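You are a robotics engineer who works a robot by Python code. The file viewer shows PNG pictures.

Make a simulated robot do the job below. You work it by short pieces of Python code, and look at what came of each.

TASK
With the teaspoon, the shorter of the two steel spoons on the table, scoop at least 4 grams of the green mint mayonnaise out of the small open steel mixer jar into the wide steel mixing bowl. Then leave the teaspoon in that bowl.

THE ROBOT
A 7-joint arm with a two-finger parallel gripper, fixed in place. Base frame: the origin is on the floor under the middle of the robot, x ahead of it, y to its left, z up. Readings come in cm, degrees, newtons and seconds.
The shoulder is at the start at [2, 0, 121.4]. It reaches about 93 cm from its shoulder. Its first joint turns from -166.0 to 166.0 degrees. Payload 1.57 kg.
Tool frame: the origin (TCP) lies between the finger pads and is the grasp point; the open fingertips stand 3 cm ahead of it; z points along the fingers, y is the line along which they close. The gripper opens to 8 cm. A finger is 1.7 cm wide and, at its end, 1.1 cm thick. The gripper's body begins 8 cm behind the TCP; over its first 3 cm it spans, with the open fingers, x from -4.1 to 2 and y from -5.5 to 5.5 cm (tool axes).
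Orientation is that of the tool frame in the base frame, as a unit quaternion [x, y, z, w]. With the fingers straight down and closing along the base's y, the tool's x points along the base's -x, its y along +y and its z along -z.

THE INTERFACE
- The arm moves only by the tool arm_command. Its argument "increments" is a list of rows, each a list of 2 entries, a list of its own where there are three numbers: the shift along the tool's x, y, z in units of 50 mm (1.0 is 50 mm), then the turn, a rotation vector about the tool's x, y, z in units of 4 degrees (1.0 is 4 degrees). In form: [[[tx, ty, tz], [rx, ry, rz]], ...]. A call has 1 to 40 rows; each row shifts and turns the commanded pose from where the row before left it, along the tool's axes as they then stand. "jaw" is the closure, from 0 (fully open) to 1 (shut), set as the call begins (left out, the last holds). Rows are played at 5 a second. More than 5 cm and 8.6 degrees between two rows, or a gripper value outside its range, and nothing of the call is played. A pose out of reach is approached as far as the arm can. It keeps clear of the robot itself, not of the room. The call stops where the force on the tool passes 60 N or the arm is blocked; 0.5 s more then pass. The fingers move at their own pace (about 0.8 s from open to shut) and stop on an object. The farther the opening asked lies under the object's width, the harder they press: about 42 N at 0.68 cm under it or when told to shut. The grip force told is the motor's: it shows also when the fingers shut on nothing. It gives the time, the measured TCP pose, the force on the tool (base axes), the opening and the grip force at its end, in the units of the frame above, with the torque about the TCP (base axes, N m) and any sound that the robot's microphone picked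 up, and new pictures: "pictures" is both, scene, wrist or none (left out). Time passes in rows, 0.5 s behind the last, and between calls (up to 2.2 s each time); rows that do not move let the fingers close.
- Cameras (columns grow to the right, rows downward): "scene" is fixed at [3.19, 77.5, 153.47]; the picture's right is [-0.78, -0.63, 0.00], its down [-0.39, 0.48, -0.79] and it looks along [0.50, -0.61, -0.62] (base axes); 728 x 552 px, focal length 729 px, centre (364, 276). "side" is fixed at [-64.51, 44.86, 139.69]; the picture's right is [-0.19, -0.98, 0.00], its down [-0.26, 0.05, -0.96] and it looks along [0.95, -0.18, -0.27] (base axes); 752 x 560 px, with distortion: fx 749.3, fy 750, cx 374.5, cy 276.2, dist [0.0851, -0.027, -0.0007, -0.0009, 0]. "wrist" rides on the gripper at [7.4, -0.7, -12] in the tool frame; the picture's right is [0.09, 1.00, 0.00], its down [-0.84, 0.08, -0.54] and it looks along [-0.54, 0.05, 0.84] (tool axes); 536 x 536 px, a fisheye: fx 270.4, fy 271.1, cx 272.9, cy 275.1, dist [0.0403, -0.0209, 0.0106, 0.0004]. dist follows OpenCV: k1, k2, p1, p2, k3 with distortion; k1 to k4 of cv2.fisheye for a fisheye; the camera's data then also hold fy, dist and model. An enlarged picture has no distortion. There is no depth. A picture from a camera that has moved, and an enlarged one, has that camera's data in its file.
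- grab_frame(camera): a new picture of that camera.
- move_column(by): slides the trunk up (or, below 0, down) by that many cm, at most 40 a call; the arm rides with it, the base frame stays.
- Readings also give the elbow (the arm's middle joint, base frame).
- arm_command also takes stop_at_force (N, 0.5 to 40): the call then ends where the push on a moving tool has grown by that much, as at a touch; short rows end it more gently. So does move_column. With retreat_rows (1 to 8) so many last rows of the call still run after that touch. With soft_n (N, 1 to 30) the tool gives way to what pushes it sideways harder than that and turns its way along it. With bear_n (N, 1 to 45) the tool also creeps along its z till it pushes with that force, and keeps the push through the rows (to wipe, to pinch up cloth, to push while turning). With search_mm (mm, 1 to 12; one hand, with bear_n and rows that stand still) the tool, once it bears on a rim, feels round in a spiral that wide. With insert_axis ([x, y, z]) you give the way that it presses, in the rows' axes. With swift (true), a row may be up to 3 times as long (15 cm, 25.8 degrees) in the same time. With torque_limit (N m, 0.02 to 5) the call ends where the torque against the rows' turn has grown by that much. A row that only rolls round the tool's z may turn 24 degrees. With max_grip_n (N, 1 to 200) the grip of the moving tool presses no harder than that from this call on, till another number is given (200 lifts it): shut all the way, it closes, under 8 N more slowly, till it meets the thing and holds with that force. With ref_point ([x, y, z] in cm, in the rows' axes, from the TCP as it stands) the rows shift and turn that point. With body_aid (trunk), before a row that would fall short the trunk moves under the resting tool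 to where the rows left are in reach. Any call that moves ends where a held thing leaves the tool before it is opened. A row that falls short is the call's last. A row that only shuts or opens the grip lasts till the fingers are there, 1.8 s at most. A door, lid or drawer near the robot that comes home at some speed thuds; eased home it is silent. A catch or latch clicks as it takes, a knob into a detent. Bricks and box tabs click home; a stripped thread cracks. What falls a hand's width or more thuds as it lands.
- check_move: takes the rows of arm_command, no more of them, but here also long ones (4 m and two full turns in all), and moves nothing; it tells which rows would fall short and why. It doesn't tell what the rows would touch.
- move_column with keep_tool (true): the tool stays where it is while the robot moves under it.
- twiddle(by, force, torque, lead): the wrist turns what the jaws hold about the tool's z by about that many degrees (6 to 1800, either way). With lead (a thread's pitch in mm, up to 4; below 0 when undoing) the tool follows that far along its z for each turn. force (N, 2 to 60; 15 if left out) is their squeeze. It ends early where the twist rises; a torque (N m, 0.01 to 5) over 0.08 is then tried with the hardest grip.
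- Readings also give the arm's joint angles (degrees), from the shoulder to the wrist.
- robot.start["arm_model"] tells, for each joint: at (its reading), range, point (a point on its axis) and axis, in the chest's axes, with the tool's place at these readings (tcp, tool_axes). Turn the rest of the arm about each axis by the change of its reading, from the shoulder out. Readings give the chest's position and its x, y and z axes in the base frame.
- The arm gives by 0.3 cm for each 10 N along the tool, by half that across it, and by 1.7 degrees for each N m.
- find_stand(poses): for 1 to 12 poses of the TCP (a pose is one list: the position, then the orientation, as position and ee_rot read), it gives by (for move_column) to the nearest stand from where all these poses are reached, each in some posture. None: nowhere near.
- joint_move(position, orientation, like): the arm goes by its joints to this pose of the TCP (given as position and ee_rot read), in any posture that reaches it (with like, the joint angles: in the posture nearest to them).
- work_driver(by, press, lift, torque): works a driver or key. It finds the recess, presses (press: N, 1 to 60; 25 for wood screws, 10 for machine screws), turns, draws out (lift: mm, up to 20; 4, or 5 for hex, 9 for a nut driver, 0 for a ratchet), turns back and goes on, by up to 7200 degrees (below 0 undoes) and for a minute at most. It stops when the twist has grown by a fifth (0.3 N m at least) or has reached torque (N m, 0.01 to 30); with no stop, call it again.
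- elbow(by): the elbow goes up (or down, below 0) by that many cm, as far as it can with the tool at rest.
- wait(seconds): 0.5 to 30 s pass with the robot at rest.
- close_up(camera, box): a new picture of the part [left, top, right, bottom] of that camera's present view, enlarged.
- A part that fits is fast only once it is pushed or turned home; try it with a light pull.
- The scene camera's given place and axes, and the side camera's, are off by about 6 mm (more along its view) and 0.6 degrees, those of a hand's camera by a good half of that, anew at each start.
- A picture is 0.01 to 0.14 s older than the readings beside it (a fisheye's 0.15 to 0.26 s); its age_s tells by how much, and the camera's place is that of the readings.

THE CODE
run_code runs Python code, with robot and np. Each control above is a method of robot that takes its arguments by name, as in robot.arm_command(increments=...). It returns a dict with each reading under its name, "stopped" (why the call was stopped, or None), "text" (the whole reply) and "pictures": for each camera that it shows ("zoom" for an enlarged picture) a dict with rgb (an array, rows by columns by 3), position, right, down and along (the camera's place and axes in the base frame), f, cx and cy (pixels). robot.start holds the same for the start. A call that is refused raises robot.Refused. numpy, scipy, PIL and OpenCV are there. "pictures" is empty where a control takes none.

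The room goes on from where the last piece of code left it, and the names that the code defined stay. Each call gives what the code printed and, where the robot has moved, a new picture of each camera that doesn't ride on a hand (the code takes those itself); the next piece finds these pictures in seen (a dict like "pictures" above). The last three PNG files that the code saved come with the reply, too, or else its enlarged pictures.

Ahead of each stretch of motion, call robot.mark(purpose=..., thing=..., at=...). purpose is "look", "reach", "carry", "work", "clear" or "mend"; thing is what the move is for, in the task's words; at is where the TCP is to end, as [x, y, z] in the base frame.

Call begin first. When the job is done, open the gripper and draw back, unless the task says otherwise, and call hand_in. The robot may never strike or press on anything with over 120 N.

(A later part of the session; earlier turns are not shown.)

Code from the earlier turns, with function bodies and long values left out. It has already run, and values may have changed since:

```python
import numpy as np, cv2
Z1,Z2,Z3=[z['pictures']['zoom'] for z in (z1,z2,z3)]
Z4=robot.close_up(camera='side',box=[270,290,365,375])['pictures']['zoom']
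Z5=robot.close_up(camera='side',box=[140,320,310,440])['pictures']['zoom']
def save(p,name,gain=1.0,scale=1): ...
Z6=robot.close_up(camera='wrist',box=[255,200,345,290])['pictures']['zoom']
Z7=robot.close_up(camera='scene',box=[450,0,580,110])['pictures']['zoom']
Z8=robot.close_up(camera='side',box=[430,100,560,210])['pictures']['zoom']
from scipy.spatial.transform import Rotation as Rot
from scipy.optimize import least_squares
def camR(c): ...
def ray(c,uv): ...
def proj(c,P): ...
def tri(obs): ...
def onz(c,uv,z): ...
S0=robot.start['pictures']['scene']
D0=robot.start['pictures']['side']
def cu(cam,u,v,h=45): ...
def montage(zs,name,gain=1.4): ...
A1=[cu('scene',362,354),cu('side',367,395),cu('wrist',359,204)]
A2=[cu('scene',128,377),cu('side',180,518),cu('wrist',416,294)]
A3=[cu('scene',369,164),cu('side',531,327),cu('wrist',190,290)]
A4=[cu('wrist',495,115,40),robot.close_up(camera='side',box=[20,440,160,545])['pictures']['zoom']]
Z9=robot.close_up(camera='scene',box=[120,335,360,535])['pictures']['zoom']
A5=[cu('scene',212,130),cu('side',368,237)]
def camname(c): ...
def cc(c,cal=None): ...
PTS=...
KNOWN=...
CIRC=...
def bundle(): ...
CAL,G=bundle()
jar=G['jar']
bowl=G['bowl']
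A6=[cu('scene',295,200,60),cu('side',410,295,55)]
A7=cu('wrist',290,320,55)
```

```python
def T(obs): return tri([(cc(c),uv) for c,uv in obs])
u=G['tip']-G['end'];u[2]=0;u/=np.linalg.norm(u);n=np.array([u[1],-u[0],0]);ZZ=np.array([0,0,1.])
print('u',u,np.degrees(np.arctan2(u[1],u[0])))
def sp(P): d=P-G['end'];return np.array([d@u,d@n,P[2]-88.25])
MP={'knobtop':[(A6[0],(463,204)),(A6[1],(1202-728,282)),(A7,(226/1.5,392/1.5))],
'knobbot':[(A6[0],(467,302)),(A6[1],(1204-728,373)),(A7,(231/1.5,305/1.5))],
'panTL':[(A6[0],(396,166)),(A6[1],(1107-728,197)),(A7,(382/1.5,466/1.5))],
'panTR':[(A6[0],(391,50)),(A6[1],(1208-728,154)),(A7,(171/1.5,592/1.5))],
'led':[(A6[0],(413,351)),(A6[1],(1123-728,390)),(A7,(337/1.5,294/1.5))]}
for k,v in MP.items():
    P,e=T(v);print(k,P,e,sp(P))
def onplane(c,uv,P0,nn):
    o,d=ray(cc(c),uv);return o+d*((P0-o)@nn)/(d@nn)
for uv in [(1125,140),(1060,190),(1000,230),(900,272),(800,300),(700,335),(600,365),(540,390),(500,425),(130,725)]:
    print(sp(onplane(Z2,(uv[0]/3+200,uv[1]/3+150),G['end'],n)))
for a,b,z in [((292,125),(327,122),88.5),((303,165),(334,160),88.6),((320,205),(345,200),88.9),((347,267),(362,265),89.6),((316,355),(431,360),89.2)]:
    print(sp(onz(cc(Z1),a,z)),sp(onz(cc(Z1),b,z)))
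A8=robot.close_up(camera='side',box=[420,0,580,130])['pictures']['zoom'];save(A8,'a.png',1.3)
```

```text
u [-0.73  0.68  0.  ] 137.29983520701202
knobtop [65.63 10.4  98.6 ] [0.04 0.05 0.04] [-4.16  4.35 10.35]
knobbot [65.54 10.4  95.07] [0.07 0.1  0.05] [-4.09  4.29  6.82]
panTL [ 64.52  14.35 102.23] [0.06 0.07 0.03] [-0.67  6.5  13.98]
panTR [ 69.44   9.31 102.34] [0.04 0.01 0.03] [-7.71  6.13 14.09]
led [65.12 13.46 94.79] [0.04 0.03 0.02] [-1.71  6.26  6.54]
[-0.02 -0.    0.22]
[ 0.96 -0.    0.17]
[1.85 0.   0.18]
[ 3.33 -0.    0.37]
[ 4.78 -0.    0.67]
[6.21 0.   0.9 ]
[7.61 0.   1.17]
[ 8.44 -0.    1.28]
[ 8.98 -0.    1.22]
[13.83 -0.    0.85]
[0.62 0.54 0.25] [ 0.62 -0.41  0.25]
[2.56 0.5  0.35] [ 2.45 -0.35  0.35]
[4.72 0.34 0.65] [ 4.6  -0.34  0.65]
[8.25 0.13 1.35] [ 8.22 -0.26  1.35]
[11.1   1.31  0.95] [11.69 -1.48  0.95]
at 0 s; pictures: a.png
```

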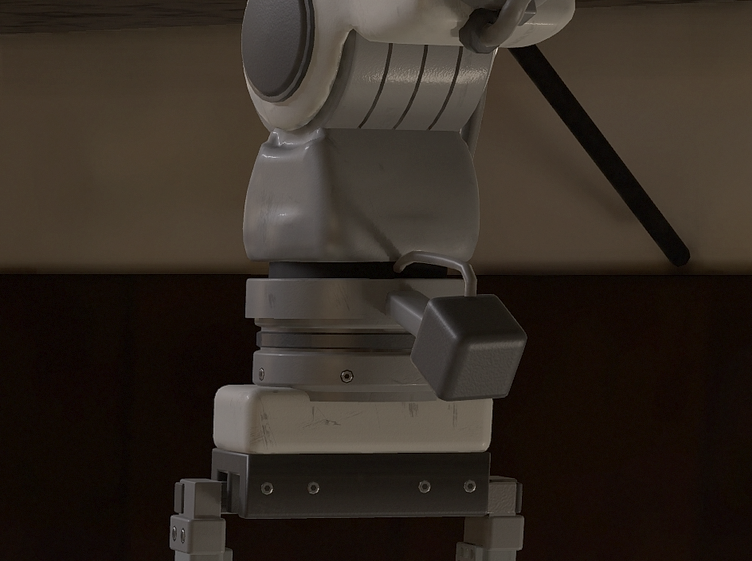

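```python
AM=robot.start['arm_model']
def fk(q,chest=(0.01,-0.04,121.33),allp=False):
    R=np.eye(3);t=np.zeros(3);pts=[]
    for i in range(7):
        a=np.array(AM['axis'][i]);a=a/np.linalg.norm(a);p=np.array(AM['point'][i])
        pts.append(R@p+t+chest)
        Ri=Rot.from_rotvec(a*np.radians(q[i]-AM['at'][i])).as_matrix()
        t=R@(p-Ri@p)+t;R=R@Ri
    P=R@np.array(AM['tcp'])+t+chest;Rt=R@np.array(AM['tool_axes']).T
    return (P,Rt,np.array(pts)) if allp else (P,Rt)
for q4 in (2,10,15,20,30,40,50):
    q=np.array(AM['at']);q[3]=q4;_,_,pts=fk(q,allp=True);print(q4,np.linalg.norm(pts[5]-pts[1]).round(1),end=' | ')
print()
def rv(a,deg): return Rot.from_rotvec(np.array(a,float)/np.linalg.norm(a)*np.radians(deg)).as_matrix()
def hand(head,lean,roll=0):
    h=np.array([np.cos(np.radians(head)),np.sin(np.radians(head)),0]);y=np.array([h[1],-h[0],0])
    R=np.c_[h,y,-ZZ]
    return rv(h,-roll)@rv(y,lean)@R   # lean>0: fingers point toward heading; roll>0: wrist leans to the left of the heading
def rows_from(P0,R0,poses):
    rows=[]
    for P,R in poses:
        rows.append([list(map(float,R0.T@(P-P0)/5)),list(map(float,np.degrees(Rot.from_matrix(R0.T@R).as_rotvec())/4))]);P0,R0=P,R
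    return rows
def pose(r): return np.array(r['position'],float),Rot.from_quat(r['ee_rot']).as_matrix()
P0,R0=pose(robot.start)
for al,be in ((20,0),(25,3),(30,3),(35,3)):
    R=hand(137.3,al,be);tipc=G['end']+4.2*u;tipc[2]=88.8
    P=tipc-3*R[:,2]
    print(al,be,P,R[:,2],'wrist',P-22.5*R[:,2])
    r=robot.check_move(increments=rows_from(P0,R0,[(P+5*ZZ,R),(P,R)]));print(r['text'])
    print(robot.find_stand(poses=[list(P)+list(Rot.from_matrix(R).as_quat())])['text'])
```

```text
2 70.1 | 10 70.3 | 15 70.3 | 20 70.1 | 30 69.4 | 40 68.1 | 50 66.3 | 
20 0 [57.29 12.17 91.62] [-0.25  0.23 -0.94] wrist [ 62.94   6.96 112.76]
every row is in reach
by: 0.0
25 3 [57.37 11.91 91.52] [-0.28  0.32 -0.91] wrist [ 63.63   4.67 111.88]
every row is in reach
by: -10.0
30 3 [57.55 11.75 91.39] [-0.34  0.37 -0.86] wrist [ 65.12   3.37 110.85]
every row is in reach
by: -10.0
35 3 [57.71 11.61 91.25] [-0.39  0.42 -0.82] wrist [ 66.54   2.15 109.66]
every row is in reach
by: -10.0
at 0 s; pictures: scene, side
```

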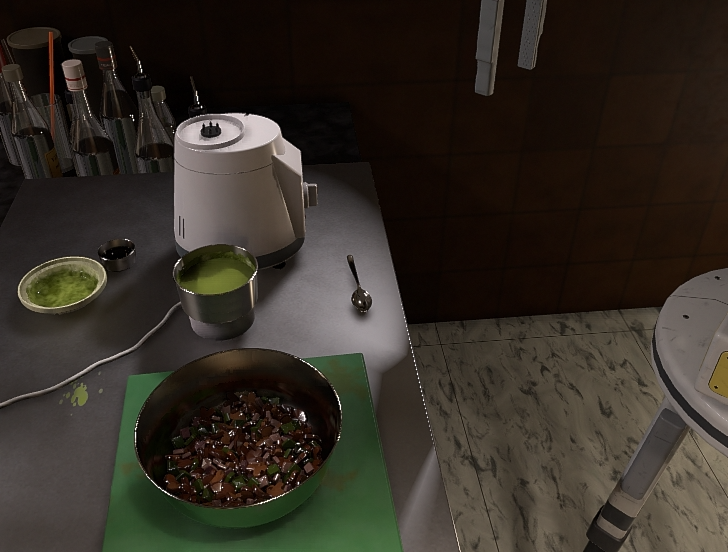

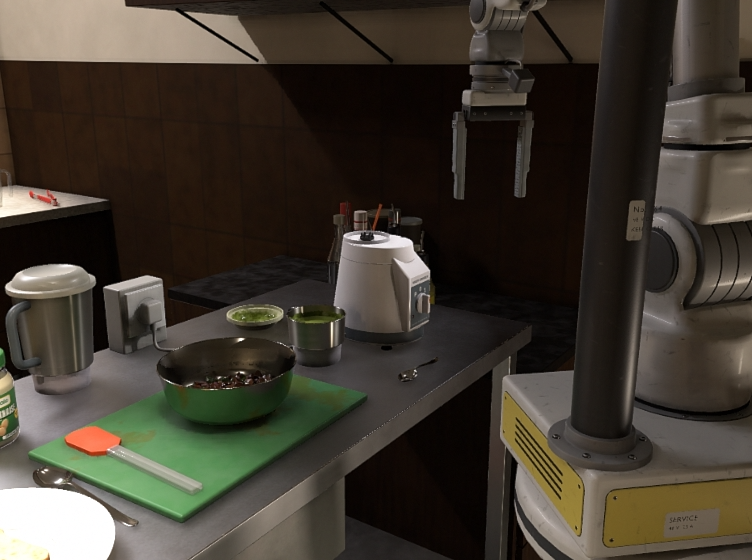

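```python
from scipy.spatial.transform import Slerp
from scipy.interpolate import PchipInterpolator
# mixer seam circle
obs=[(A6[0],[(5,159),(100,154),(200,134),(265,108)]),(A6[1],[(755-728,79),(800-728,102),(900-728,120),(1010-728,124),(1125-728,101)]),(A5[0],[(141,450),(200,503),(400,545),(600,528),(720,490)])]
def rs(q): return np.concatenate([[np.linalg.norm(onz(cc(c),uv,q[2])[:2]-q[:2])-q[3] for uv in uvs] for c,uvs in obs])
s=least_squares(rs,[73.5,18,104,7]);mix=s.x;print('mixer',mix,s.fun)
OB=[]
for z in np.arange(89,109.1,1):
    r=mix[3]+(mix[2]-z)*0.125
    for a in np.radians(np.arange(0,360,5)):
        OB.append([mix[0]+r*np.cos(a),mix[1]+r*np.sin(a),min(z,108.5)])
for z in np.arange(91,103.1,1):
    for t in np.linspace(0,1,9): OB.append([64.52+t*4.92,14.35-t*5.04,z])
    for t in np.linspace(0,3,4): OB.append([64.52+t*.7,14.35+t*.7,z+t])
for z in np.arange(95,98.7,.6): OB.append([65.6,10.4,z])
OB=np.array(OB)
from scipy.spatial import cKDTree
OBT=cKDTree(OB)
def boxpts(x0,x1,y0,y1,z0,z1,d=0.6):
    g=np.meshgrid(*[np.linspace(a,b,max(2,int((b-a)/d)+1)) for a,b in((x0,x1),(y0,y1),(z0,z1))]);return np.c_[g[0].ravel(),g[1].ravel(),g[2].ravel()]
FING=boxpts(-.85,.85,-1.5,1.5,-8,3,0.4)
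BODY=np.vstack([boxpts(-4.1,2,-3.8,3.8,-12,-8),boxpts(-3.5,3.5,-3.5,3.5,-19,-12),boxpts(-4,4,-4,4,-26,-19,1),boxpts(3,10.5,-2.3,1,-15.5,-11)])
def clear_mixer(P,R): return OBT.query(np.vstack([FING,BODY])@R.T+P)[0].min()
# spoon frame: origin = middle of its bowl's rim, X toward tip, Z up as it lies
def spR(head,pitch,roll=0):
    return rv(ZZ,head)@rv([1,0,0],-roll)@rv([0,1,0],pitch)
TABLE=88.25
SO=G['end']+11.45*u;SO[2]=TABLE+1.0;SR=spR(137.3,0)
Rg=hand(137.3,30);tipc=G['end']+5.25*u;tipc[2]=TABLE+0.48;Pg=tipc-3*Rg[:,2]
s_in_t=Rg.T@(SO-Pg);R_st=Rg.T@SR
def tool_from_spoon(O,Rs):
    R=Rs@R_st.T;return O-R@s_in_t,R
prof=np.array([(0,.05),(1.5,0),(3.3,.2),(4.8,.48),(6.2,.72),(7.6,1.0),(9,1.0)])
ss=np.linspace(0,9,30);HAND=np.vstack([np.c_[ss-11.45,np.full(30,y),np.interp(ss,*prof.T)-1] for y in(-.45,0,.45)])
aa=np.radians(np.arange(0,360,15));BW=np.vstack([np.c_[2.45*k*np.cos(aa),1.5*k*np.sin(aa),-0.065*2.45*k*np.cos(aa)-(1-k*k)] for k in(1,.8,.5,0)])
def ring(c): 
    a=np.radians(np.arange(0,360,2));return np.c_[c[0]+c[3]*np.cos(a),c[1]+c[3]*np.sin(a),np.full(len(a),c[2])]
JT=cKDTree(ring(jar));BT=cKDTree(ring(bowl))
MAYO=94.68
def report(O,Rs):
    P,R=tool_from_spoon(O,Rs);H=HAND@Rs.T+O;B=BW@Rs.T+O;F=FING@R.T+P
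    w=P-22.5*R[:,2]
    return 'reach %.1f mixer %.1f handle-rim %.2f fing-rim %.2f fing-mayo %.2f bowl r %.2f top %.2f low %.2f'%(np.linalg.norm(w-[2,0,121.4]),clear_mixer(P,R),JT.query(H)[0].min(),JT.query(F)[0].min(),F[:,2].min()-MAYO,np.linalg.norm(B[:,:2]-jar[:2],axis=1).max(),B[:,2].max()-MAYO,B[:,2].min()-MAYO)
print('grasp',Pg,clear_mixer(Pg,Rg),s_in_t)
HD=78
def jp(s,dz,p,roll,lat=0.3,hd=None):
    hd=HD if hd is None else hd
    h=rv(ZZ,HD)[:,0];l=rv(ZZ,HD)[:,1]
    return np.array([jar[0],jar[1],MAYO+dz])+s*h+lat*l,spR(hd,p,roll)
K=[jp(-.5,7,40,10),jp(-.5,2.2,48,12),jp(0,-.5,50,14),jp(1,-2.1,48,14),jp(2.1,-2,42,11),jp(2.2,-.5,32,6),jp(2.1,1,21,3),jp(2,3,8,1),jp(2,5,-4,0)]
for k in K: print(report(*k))
bc=np.array([bowl[0],bowl[1],0])
K2=[(bc+101*ZZ,spR(110,-4)),(bc+97*ZZ,spR(120,45,5)),(bc+96*ZZ,spR(130,90,0))]
poses=[(Pg+4*ZZ,Rg),(Pg,Rg),(Pg+10*ZZ-2*n,Rg)]+[tool_from_spoon(*k) for k in K+K2]
print(robot.check_move(increments=rows_from(P0,R0,poses))['text'])
```

```text
mixer [ 74.89  17.61 104.55   7.78] [-0.04 -0.14 -0.    0.15  0.13 -0.1  -0.04  0.32 -0.27  0.05  0.05 -0.18
 -0.07  0.13]
grasp [56.87 12.57 91.33] 0.5318329095153775 [5.63 0.   5.65]
reach 65.3 mixer 6.4 handle-rim 6.93 fing-rim 8.03 fing-mayo 10.13 bowl r 2.42 top 8.68 low 5.32
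reach 66.8 mixer 6.4 handle-rim 3.32 fing-rim 3.72 fing-mayo 5.80 bowl r 2.28 top 4.10 low 0.30
reach 67.1 mixer 6.6 handle-rim 1.63 fing-rim 1.26 fing-mayo 3.14 bowl r 1.96 top 1.45 low -2.45
reach 67.1 mixer 6.7 handle-rim 0.74 fing-rim 0.20 fing-mayo 1.42 bowl r 2.53 top -0.20 low -4.00
reach 66.8 mixer 6.6 handle-rim 0.78 fing-rim 0.85 fing-mayo 1.23 bowl r 3.81 top -0.26 low -3.74
reach 65.4 mixer 5.2 handle-rim 0.93 fing-rim 0.61 fing-mayo 2.14 bowl r 4.20 top 0.93 low -1.94
reach 63.4 mixer 3.6 handle-rim 0.93 fing-rim 0.48 fing-mayo 2.52 bowl r 4.34 top 2.03 low -0.21
reach 61.1 mixer 2.9 handle-rim 1.29 fing-rim 0.91 fing-mayo 3.00 bowl r 4.41 top 3.50 low 2.01
reach 59.4 mixer 2.4 handle-rim 1.69 fing-rim 1.48 fing-mayo 3.57 bowl r 4.47 top 5.01 low 4.00
every row is in reach
at 0 s; pictures: scene, side
```

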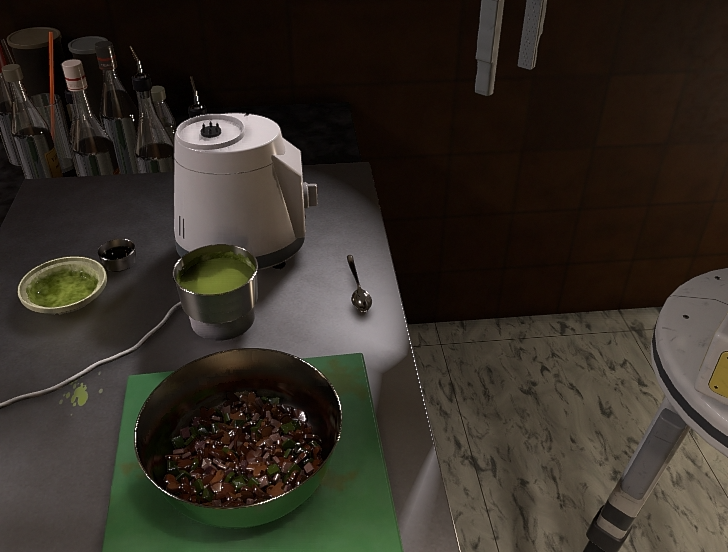

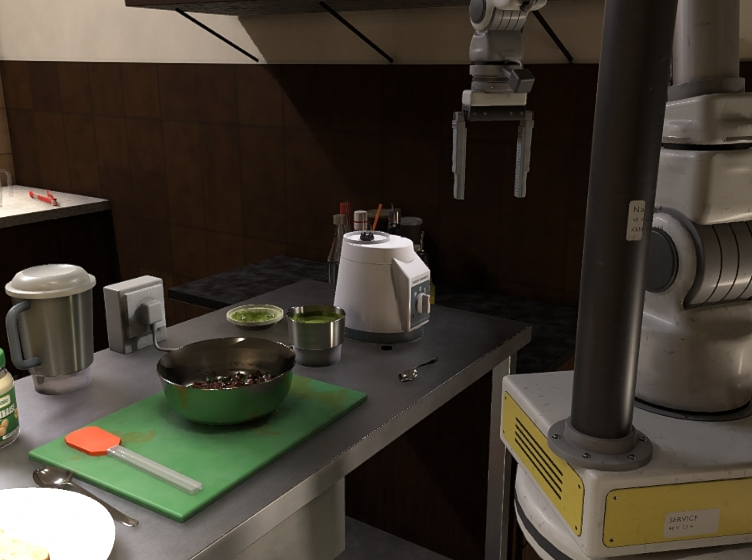

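```python
def path(poses,vmax=3.5,wmax=6.5,nmin=3,ease=True):
    """smooth path through poses (first = present pose); returns sampled poses"""
    Ps=np.array([p for p,_ in poses]);Rs=Rot.from_matrix([r for _,r in poses])
    d=[max(np.linalg.norm(Ps[i+1]-Ps[i])/vmax,np.degrees((Rs[i].inv()*Rs[i+1]).magnitude())/wmax,1e-3) for i in range(len(Ps)-1)]
    t=np.r_[0,np.cumsum(d)]
    N=max(nmin,int(np.ceil(t[-1]*(1.25 if ease else 1))))
    x=np.linspace(0,1,N+1)[1:]
    if ease:
        a=0.2;v=1/(1-a)
        x=np.where(x<a,v*x*x/(2*a),np.where(x>1-a,1-v*(1-x)**2/(2*a),v*(x-a/2)))
    tt=np.clip(x*t[-1],0,t[-1])
    Rm=Rs[len(Rs)//2]
    PP=PchipInterpolator(t,Ps)(tt);RR=Rm*Rot.from_rotvec(PchipInterpolator(t,(Rm.inv()*Rs).as_rotvec())(tt))
    return list(zip(PP,RR.as_matrix()))
LAST=robot.start
def play(ps,extra=0,**kw):
    global LAST
    rows=rows_from(*pose(LAST),ps)+[[[0,0,0],[0,0,0]]]*extra
    LAST=robot.arm_command(increments=rows,**kw);print(LAST['text'])
    if len(ps):
        P,R=pose(LAST);print('err',P-ps[-1][0],np.degrees(Rot.from_matrix(R@ps[-1][1].T).as_rotvec()))
    return LAST
Rg=hand(137.3,30,1.5);Pg=tipc-3*Rg[:,2]
ps=path([pose(LAST),(Pg+3.5*ZZ-0.3*n,Rg)])
print(len(ps),[round(clear_mixer(*p),1) for p in ps])
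robot.mark(purpose='reach',thing='teaspoon',at=[float(x) for x in Pg])
r=play(ps,jaw=0.7,pictures='wrist')
W1=robot.grab_frame(camera='wrist')['pictures']['wrist']
def cuP(cam,P,h=45):
    c={'scene':S0,'side':D0}.get(cam) or robot.grab_frame(camera='wrist')['pictures']['wrist']
    uv=proj(cc(c),P)[0];return cu(cam,uv[0],uv[1],h)
B1=[cuP('scene',tipc+2*ZZ),cuP('side',tipc+2*ZZ)];B2=cuP('wrist',tipc+1.5*u,110)
montage(B1,'a.png');save(B2,'b.png',1.4,1.5);save(W1,'c.png',1.4,1.5)
```

```text
13 [np.float64(31.0), np.float64(29.2), np.float64(26.4), np.float64(23.5), np.float64(20.7), np.float64(18.0), np.float64(14.7), np.float64(11.7), np.float64(8.3), np.float64(5.4), np.float64(3.9), np.float64(2.3), np.float64(1.6)]
t: 3.0
position: [56.58, 12.17, 94.82]
ee_rot: [0.348, 0.9, 0.106, -0.238]
force: [0.0, 0.9, -0.3]
wrist_torque: [-0.01, 0.02, 0.01]
gripper_width: 2.39
grip_force: 0.1
joint angles: [-3.2, 65.6, 1.2, 63.6, 22.4, 72.7, 35.4]
elbow: [36.15, 2.04, 133.2]
joints allow a turn about the tool's z of: [150.0, -240.0]
trunk travel left (down, up): [-39.4, 8.6]
chest position: [0.02, -0.04, 121.33]
chest axes: [[1.0, 0.0, -0.0001], [0.0, 1.0, 0.0], [0.0001, 0.0, 1.0]]
err [-0.04 -0.13 -0.01] [0.09 0.18 0.04]
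a.png offsets [   0  728 1480]
at 3 s; pictures: scene, side, a.png, b.png, c.png
```

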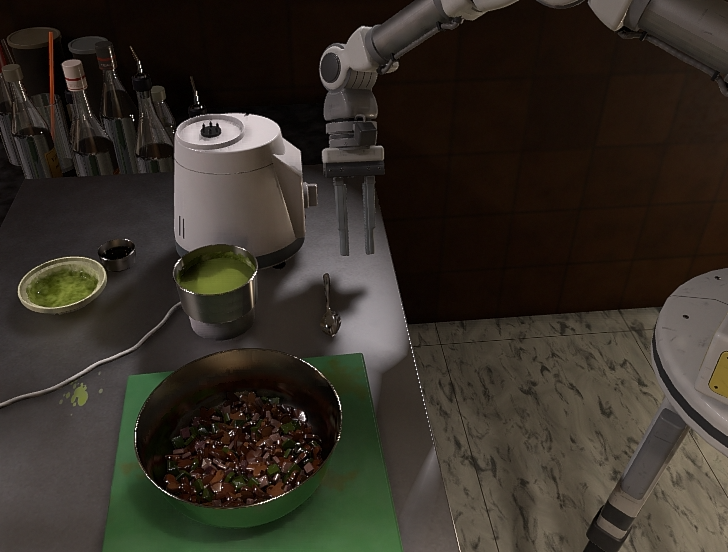

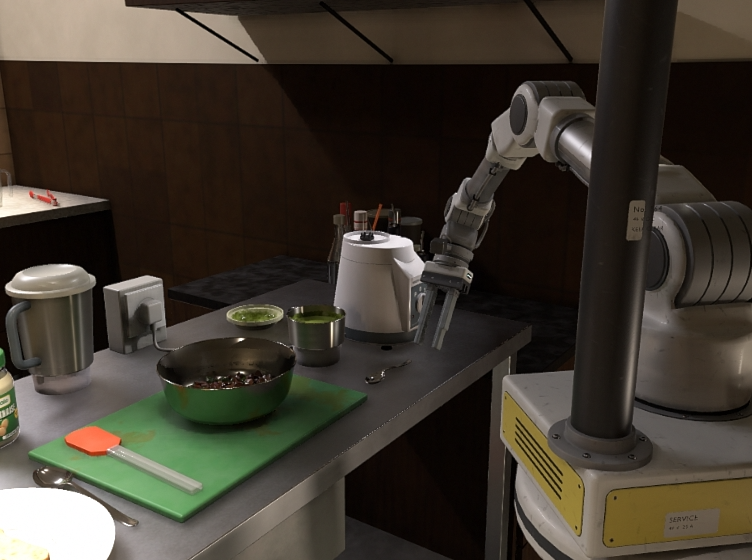

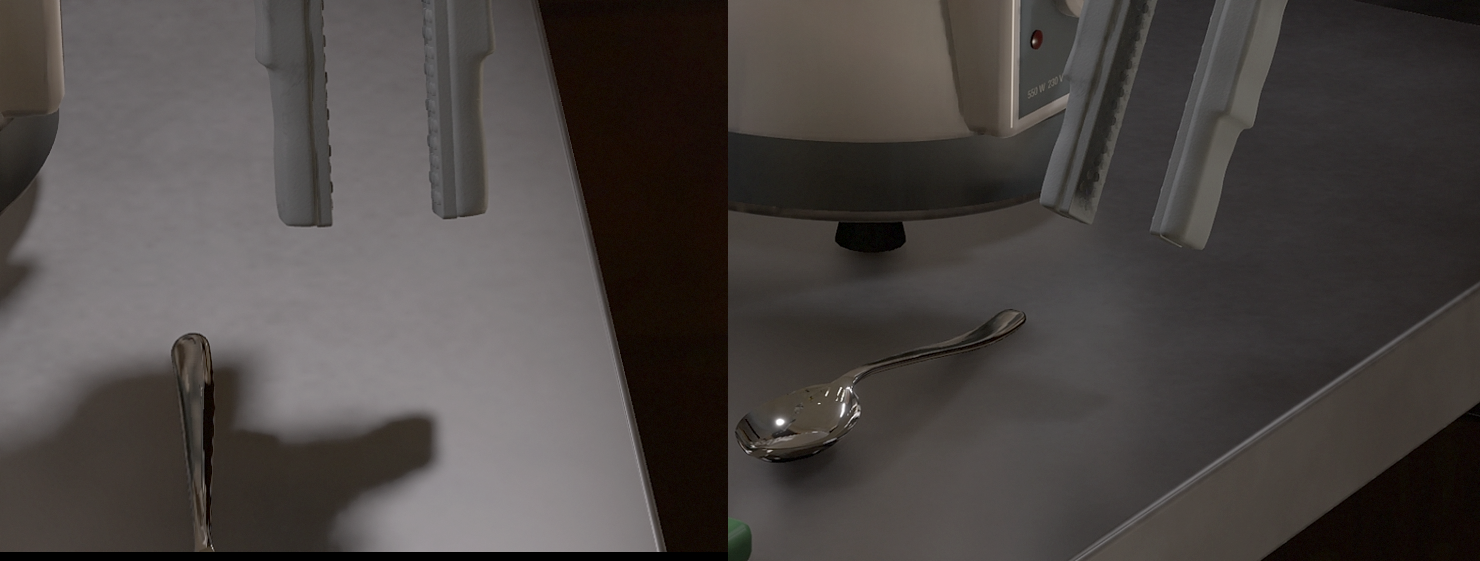

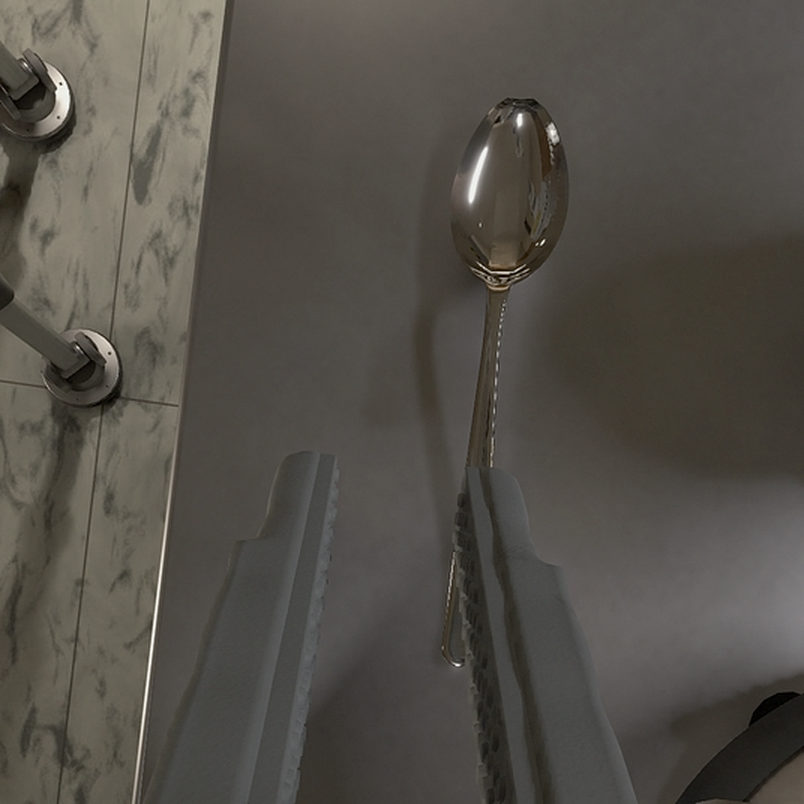

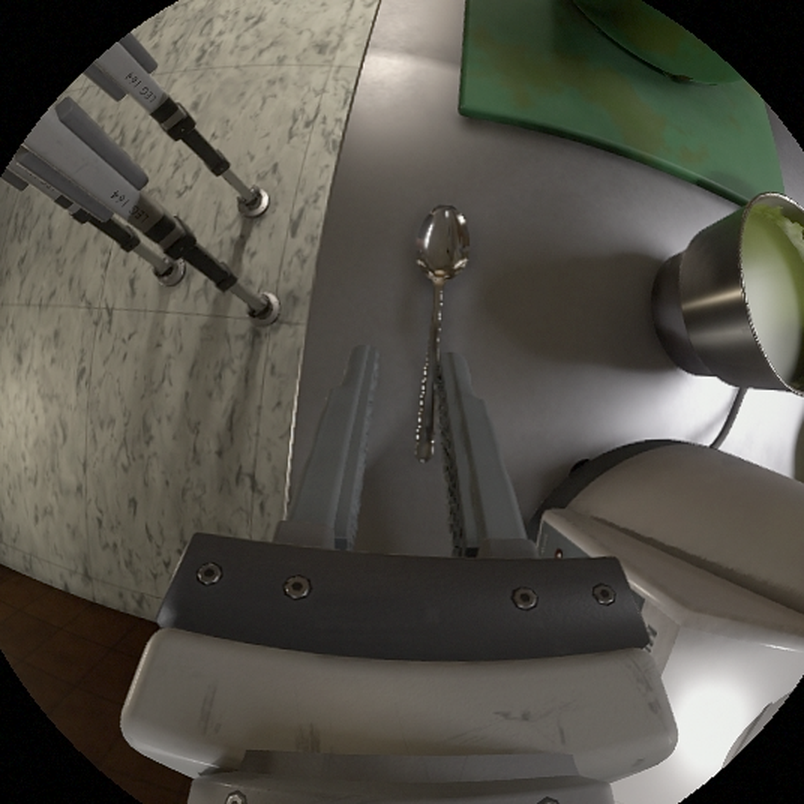

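```python
S1=robot.grab_frame(camera='scene')['pictures']['scene']
C1=[cu('scene',340,290,55),cu('side',400,360,45)]
W2=robot.grab_frame(camera='wrist')['pictures']['wrist']
C2=cu('wrist',310,215,110)
S2=robot.grab_frame(camera='scene')['pictures']['scene']
montage(C1,'a.png');save(C2,'b.png',1.4,1.5)
save(np.hstack([x['rgb'][230:360,290:390] for x in (S0,seen['scene'],S1,S2)]),'c.png',1.3,3)
```

```text
a.png offsets [   0  728 1480]
at 3 s; pictures: a.png, b.png, c.png
```

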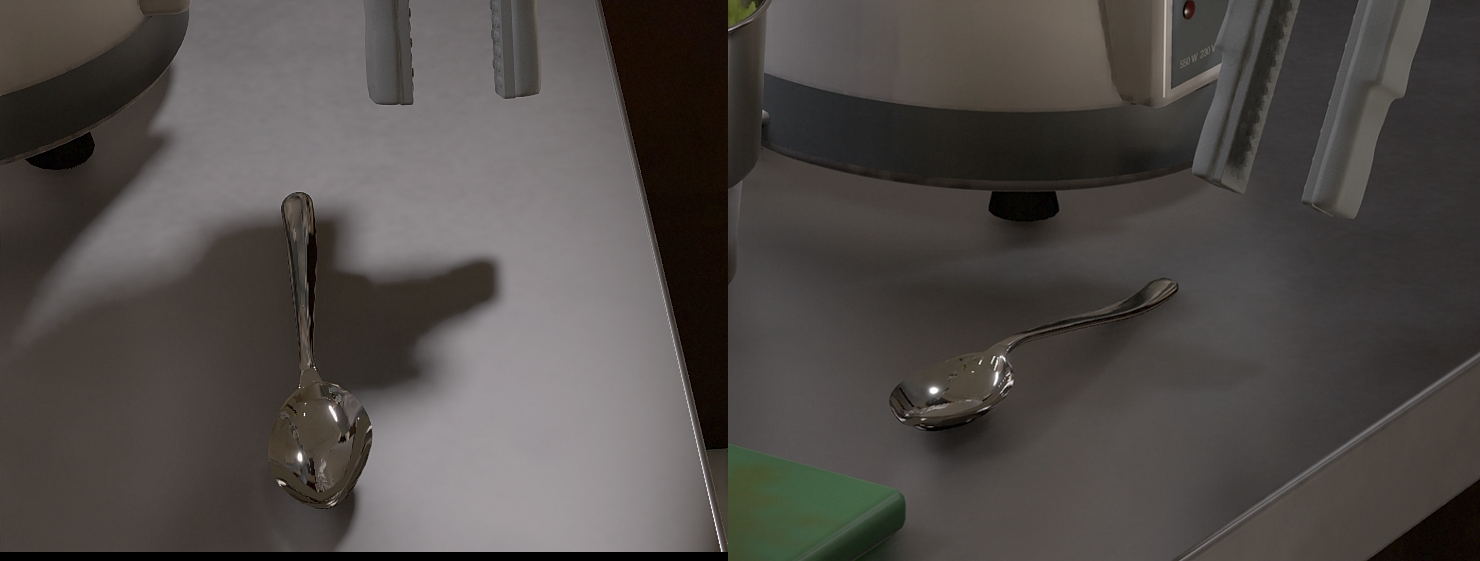

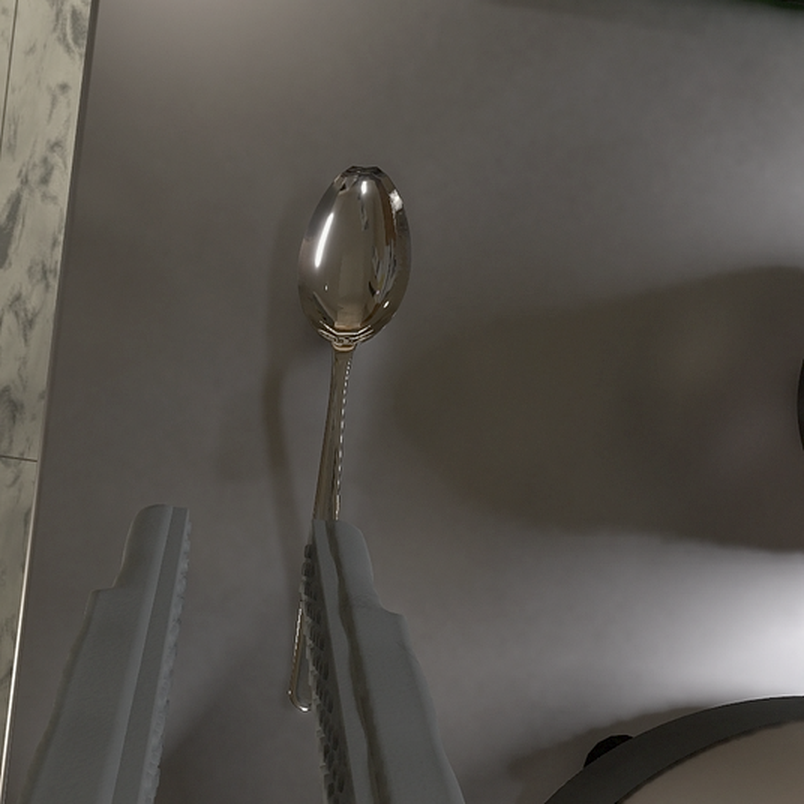

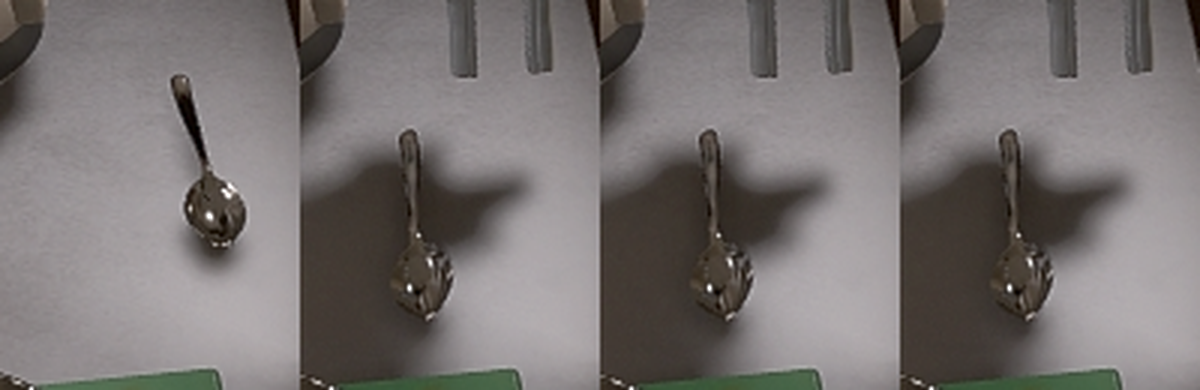

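```python
o={'end':[(C1[0],(297,193)),(C1[1],(1174-728,282)),(C2,(300/1.5,712/1.5))],
'neck':[(C1[0],(309,374)),(C1[1],(1000-728,346)),(C2,(343/1.5,349/1.5))],
'tip':[(C1[0],(322,507)),(C1[1],(900-728,419)),(C2,(364/1.5,166/1.5))]}
for k,v in o.items():
    P,e=T(v[:2]);print(k,P,e,T(v),proj(cc(C2),P)*1.5)
P,R=pose(LAST)
for y in(-1.2,1.2):
    for x in (.85,-.85):
        Q=P+R@[x,y,3];print(x,y,proj(cc(C1[0]),Q),proj(cc(C1[1]),Q)+[728,0],proj(cc(C2),Q)*1.5)
print(C2['age_s'],W1['age_s'],W2['age_s'])
save(np.hstack([x['rgb'][100:340,220:380] for x in (r['pictures']['wrist'],W1,W2)]),'a.png',1.3,3)
save(np.abs(S0['rgb'].astype(int)-S2['rgb']).astype(np.uint8),'b.png',1.5)
```

```text
end [59.83 15.14 88.15] [0.14 0.14] (array([60.69, 13.67, 87.23]), array([0.59, 1.26, 1.64])) [[387.16 639.45]]
neck [53.68 21.62 89.05] [0.27 0.27] (array([53.91, 20.44, 88.29]), array([0.79, 1.19, 1.77])) [[450.29 288.25]]
tip [50.3  25.02 88.6 ] [0.26 0.26] (array([50.42, 23.94, 87.85]), array([0.78, 1.16, 1.74])) [[469.81 103.87]]
0.85 -1.2 [[502.02 101.08]] [[1300.08  206.23]] [[185.04 502.34]]
-0.85 -1.2 [[493.13  94.88]] [[1323.24  218.66]] [[181.23 575.72]]
0.85 1.2 [[416.7  106.64]] [[1224.66  187.67]] [[302.11 512.39]]
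-0.85 1.2 [[409.16 100.33]] [[1248.43  200.18]] [[292.08 584.7 ]]
0.218 0.211 0.218
at 3 s; pictures: a.png, b.png
```

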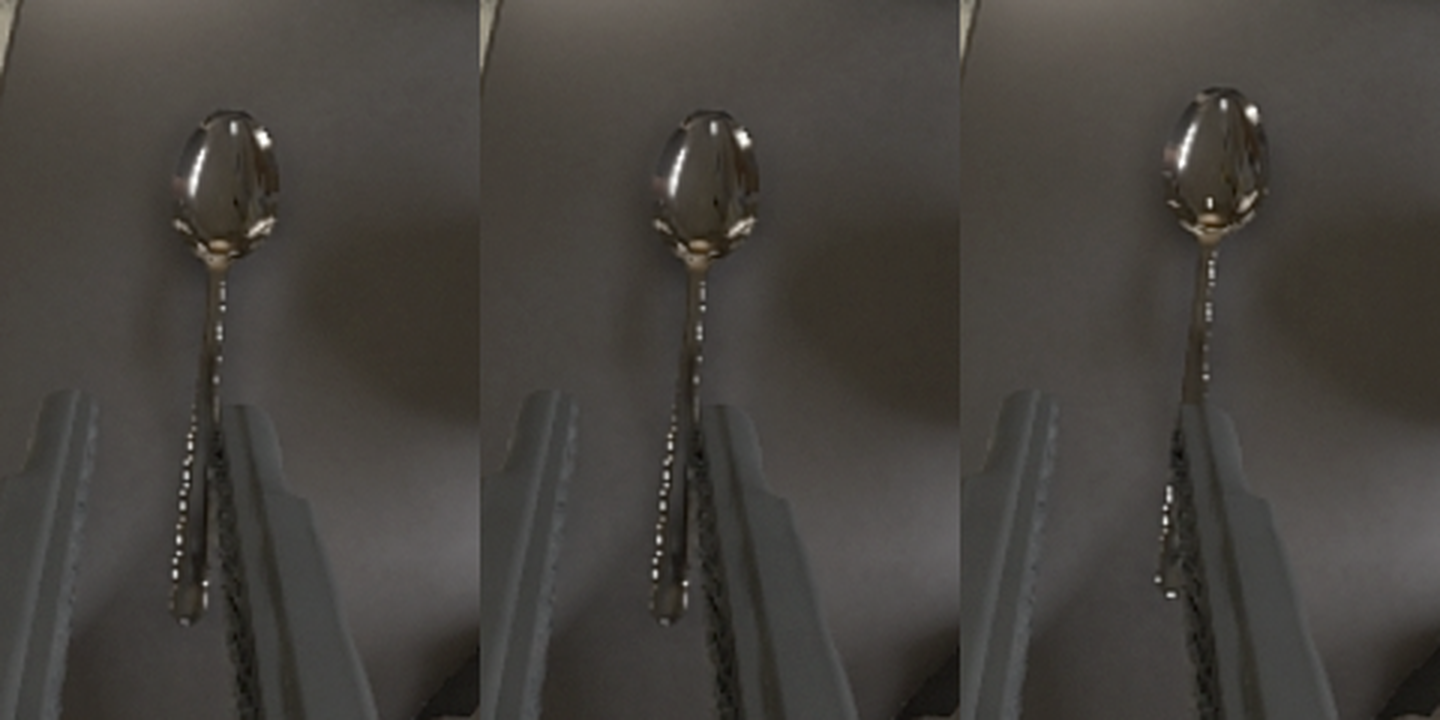

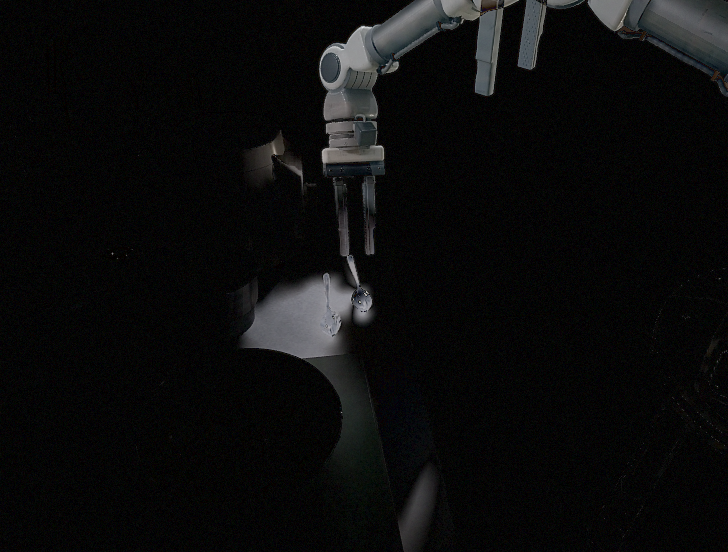

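```python
LAST=robot.wait(seconds=0.5);print(LAST['text'])
C1=[cu('scene',340,290,55),cu('side',400,360,45)]
W2=robot.grab_frame(camera='wrist')['pictures']['wrist']
C2=cu('wrist',320,190,110)
montage(C1,'a.png');save(C2,'b.png',1.4,1.5);save(W2,'c.png',1.4,1.5)
```

```text
t: 3.6
position: [56.55, 12.16, 94.83]
ee_rot: [0.349, 0.9, 0.107, -0.237]
force: [0.6, -0.2, -0.2]
mean force: [-0.56, -0.27, -0.11]
wrist_torque: [-0.01, -0.02, -0.02]
gripper_width: 2.39
grip_force: 0.1
joint angles: [-3.2, 65.5, 1.2, 63.9, 22.4, 72.5, 35.3]
elbow: [36.32, 2.23, 133.44]
trunk travel left (down, up): [-39.4, 8.6]
chest position: [0.01, -0.04, 121.33]
chest axes: [[1.0, 0.0, 0.0], [0.0, 1.0, 0.0], [0.0, 0.0, 1.0]]
a.png offsets [   0  728 1480]
at 4 s; pictures: scene, side, a.png, b.png, c.png
```

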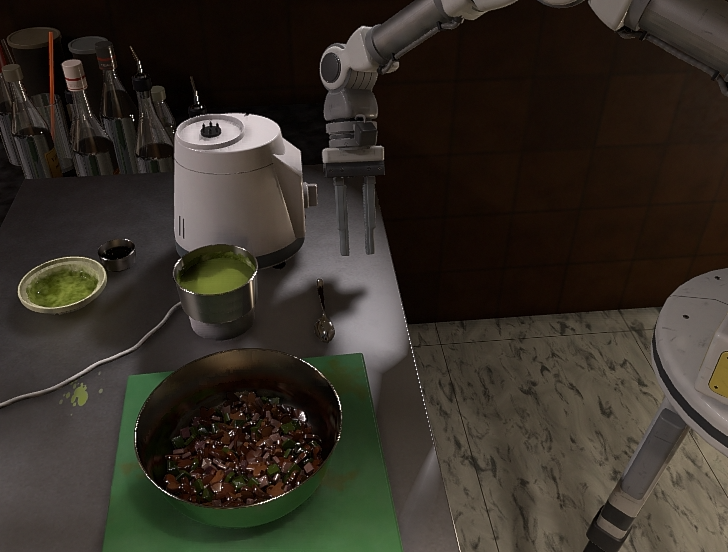

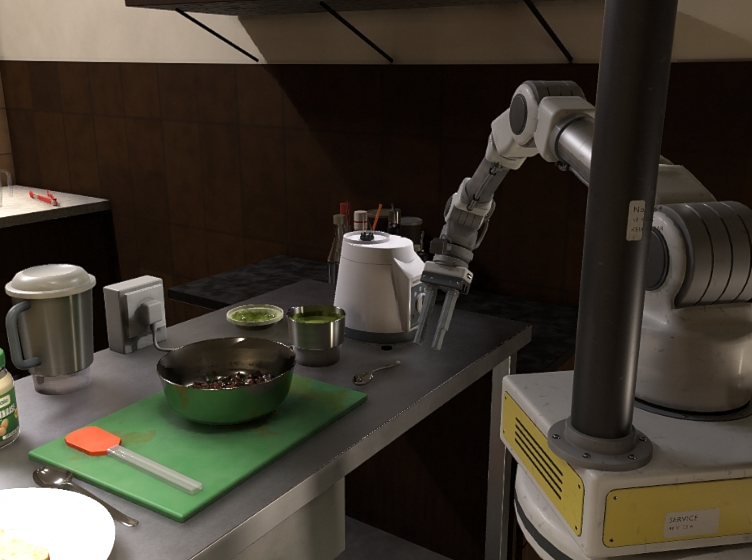

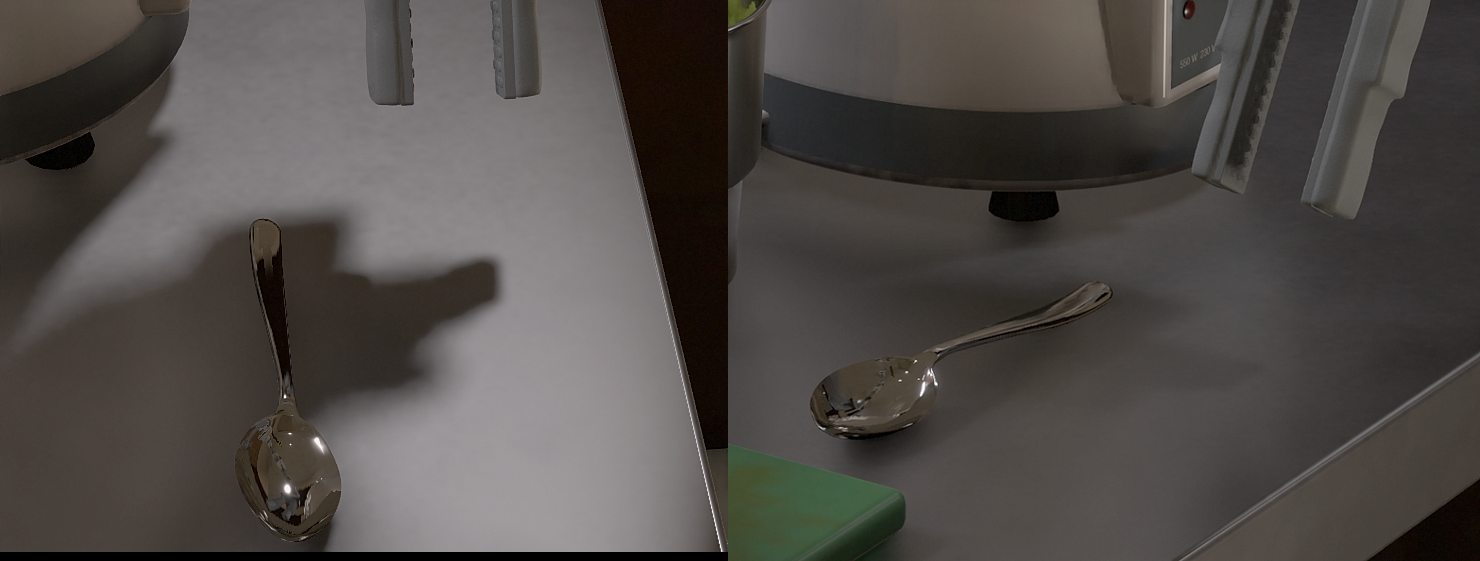

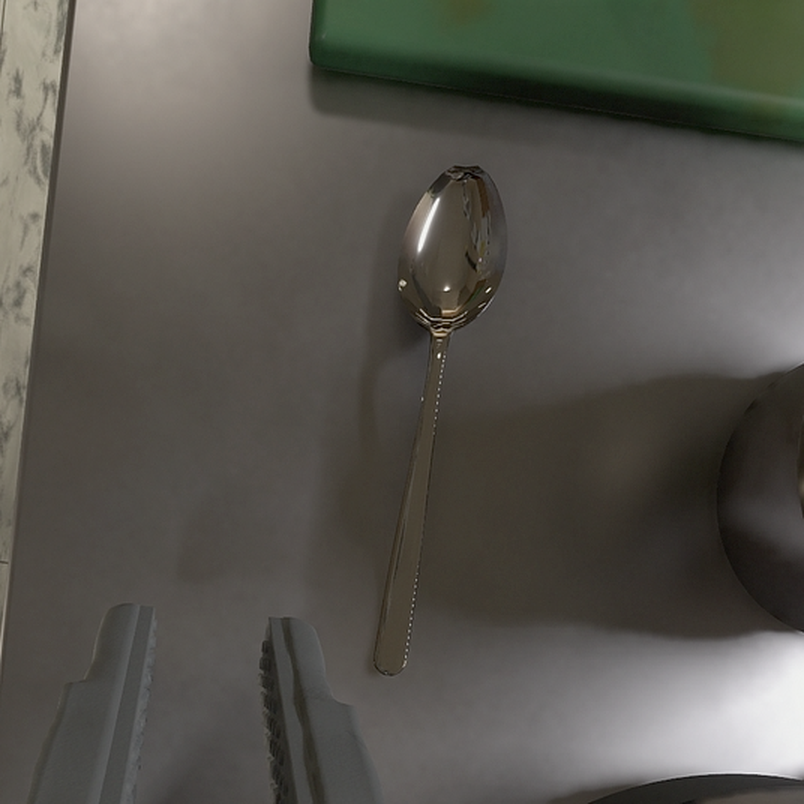

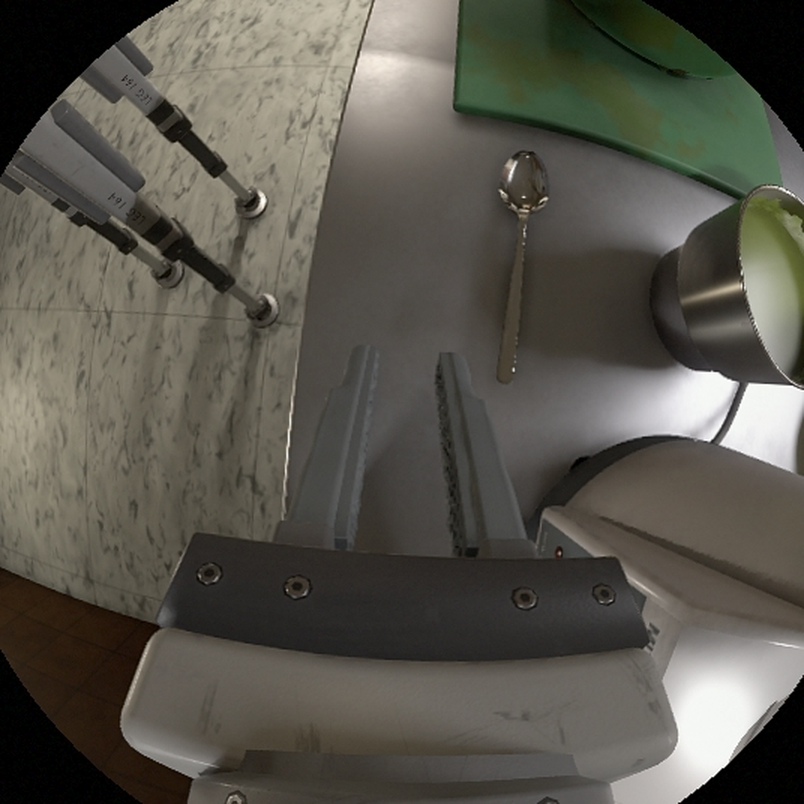

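```python
o={'end2':[(C1[0],(263,220)),(C1[1],(1105-728,284)),(C2,(388/1.5,675/1.5))],
'neck2':[(C1[0],(287,404)),(C1[1],(930-728,352)),(C2,(440/1.5,338/1.5))],
'tip2':[(C1[0],(295,539)),(C1[1],(823-728,429)),(C2,(466/1.5,166/1.5))]}
for k,v in o.items():
    P,e=T(v[:2]);print(k,P,e,T(v))
PTS.update(o)
PTS['b1'].append((C2,(315/1.5,55/1.5)))
PTS['led']=MP['led']+[(W2,(560/1.5,552/1.5))]
P,R=pose(LAST)
KNOWN+= [(P+R@[.85,-1.195,3],[(C1[0],(504,99)),(C1[1],(1302-728,202)),(C2,(154/1.5,607/1.5))]),
(P+R@[.85,1.195,3],[(C1[0],(414,104)),(C1[1],(1221-728,183)),(C2,(269/1.5,617/1.5))]),
(P+R@[-.85,1.195,3],[(C1[1],(1244-728,195))])]
CIRC['jar'][1].append((W2,[(x/1.5,y/1.5) for x,y in [(775,186),(748,203),(739,260),(748,315),(775,365)]]))
G0=G
CAL,G=bundle()
```

```text
end2 [59.32 17.25 88.54] [0.02 0.02] (array([59.33, 17.2 , 88.51]), array([0.03, 0.05, 0.07]))
neck2 [52.78 23.62 89.57] [0.06 0.06] (array([52.93, 23.5 , 89.43]), array([0.07, 0.12, 0.09]))
tip2 [49.56 27.05 89.02] [0.02 0.02] (array([49.66, 27.  , 88.94]), array([0.05, 0.05, 0.03]))
end [59.71  9.88 88.29] [0.18 0.11 0.13]
neck [52.87 16.01 89.45] [0.15 0.1  0.12]
tip [49.46 19.34 88.9 ] [0.14 0.11 0.12]
b1 [44.65 25.78 88.96] [0.1  0.09 0.12]
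b2 [64.03 46.63 88.96] [0.19 0.11 0.18]
b3 [15.94 52.63 88.96] [0.2  0.16 0.18]
tc [ 75.27 -14.35  88.03] [0.3  0.22 0.18]
s1 [65.6  49.82 88.02] [0.2  0.11 0.19]
s2 [68.22 48.13 88.03] [0.21 0.11 0.19]
coup [ 75.09  20.44 108.83] [0.2  0.13 0.1 ]
hole [ 75.6   13.47 107.46] [0.21 0.14 0.11]
bigend [16.33 57.62 88.35] [0.28 0.18 0.23]
end2 [59.34 17.17 88.38] [0.1  0.07 0.09]
neck2 [52.83 23.54 89.37] [0.09 0.07 0.09]
tip2 [49.52 27.05 88.9 ] [0.09 0.08 0.09]
led [65.24 13.35 94.63] [0.14 0.09 0.11]
jar [63.91 31.63 96.6   5.29] [0.11 0.08 0.07 0.03]
bowl [43.08 47.2  96.93 10.15] [0.16 0.1  0.12 0.04]
[[-0.13  0.1   0.19  0.07 -0.45  0.17]
 [-0.23 -0.    0.32  0.15  0.39  0.39]
 [ 0.05 -0.01 -0.43 -0.03  0.16  0.15]]
24.832678407100648 [-0.3  0.2  0.2  0.2 -1.1  0.4 -0.6 -0.   0.4  0.4  1.   1.   0.2 -0.
 -1.1 -0.2  0.7  0.7  0.3 -0.1 -0.4  0.1 -0.3  0.2  0.5 -0.4 -0.5  0.3
 -0.2  0.3 -0.3  0.5  0.9 -0.2  0.6  0.2 -0.3 -0.   1.9  1.5 -0.3  0.7
  1.3 -4.4  0.1  0.2  0.   0.6 -0.1 -0.  -0.3 -0.3  0.1 -0.2 -0.1  0.2
 -0.2 -0.2 -0.  -0.9 -0.2 -0.2 -0.  -0.8 -0.   0.   0.  -0.  -0.   0.2
  0.1 -0.2 -0.1 -0.1 -0.4 -0.4  0.3 -0.2 -0.2  0.2  0.2  0.1  0.2 -0.8
 -0.2  0.8  0.3 -0.1  0.   0.4 -0.3 -0.7 -0.7  0.2 -0.1  0.3  0.1 -0.3
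  0.3 -0.2 -0.4  0.5 -0.1  0.4 -1.  -0.1 -0.7 -0.3 -1.2 -0.1  0.6 -0.3
  0.7 -0.3 -0.1 -0.  -0.8 -0.1 -1.5 -0.   1.1  0.1  0.9 -0.   0.7  0.
 -1.3 -0.1  0.9  0.2  0.1 -0.2  0.7 -0.  -0.1  0.  -0.1  0.1  0.   0.2
 -0.2  0.  -0.3  0.6 -1.3  0.4 -0.1  0.  -0.2  0.6 -1.   0.1  1.5 -0.7
  0.3 -0.1 -0.   0.4  0.3  0.1  0.1 -0.1  0.  -0.2  0.5  0.4 -0.4 -0.4
  0.  -0.5  1.1 -0.5 -2.   0.7 -0.  -1.2 -0.2  0.6]
at 4 s; pictures: none, as the robot has not moved
```

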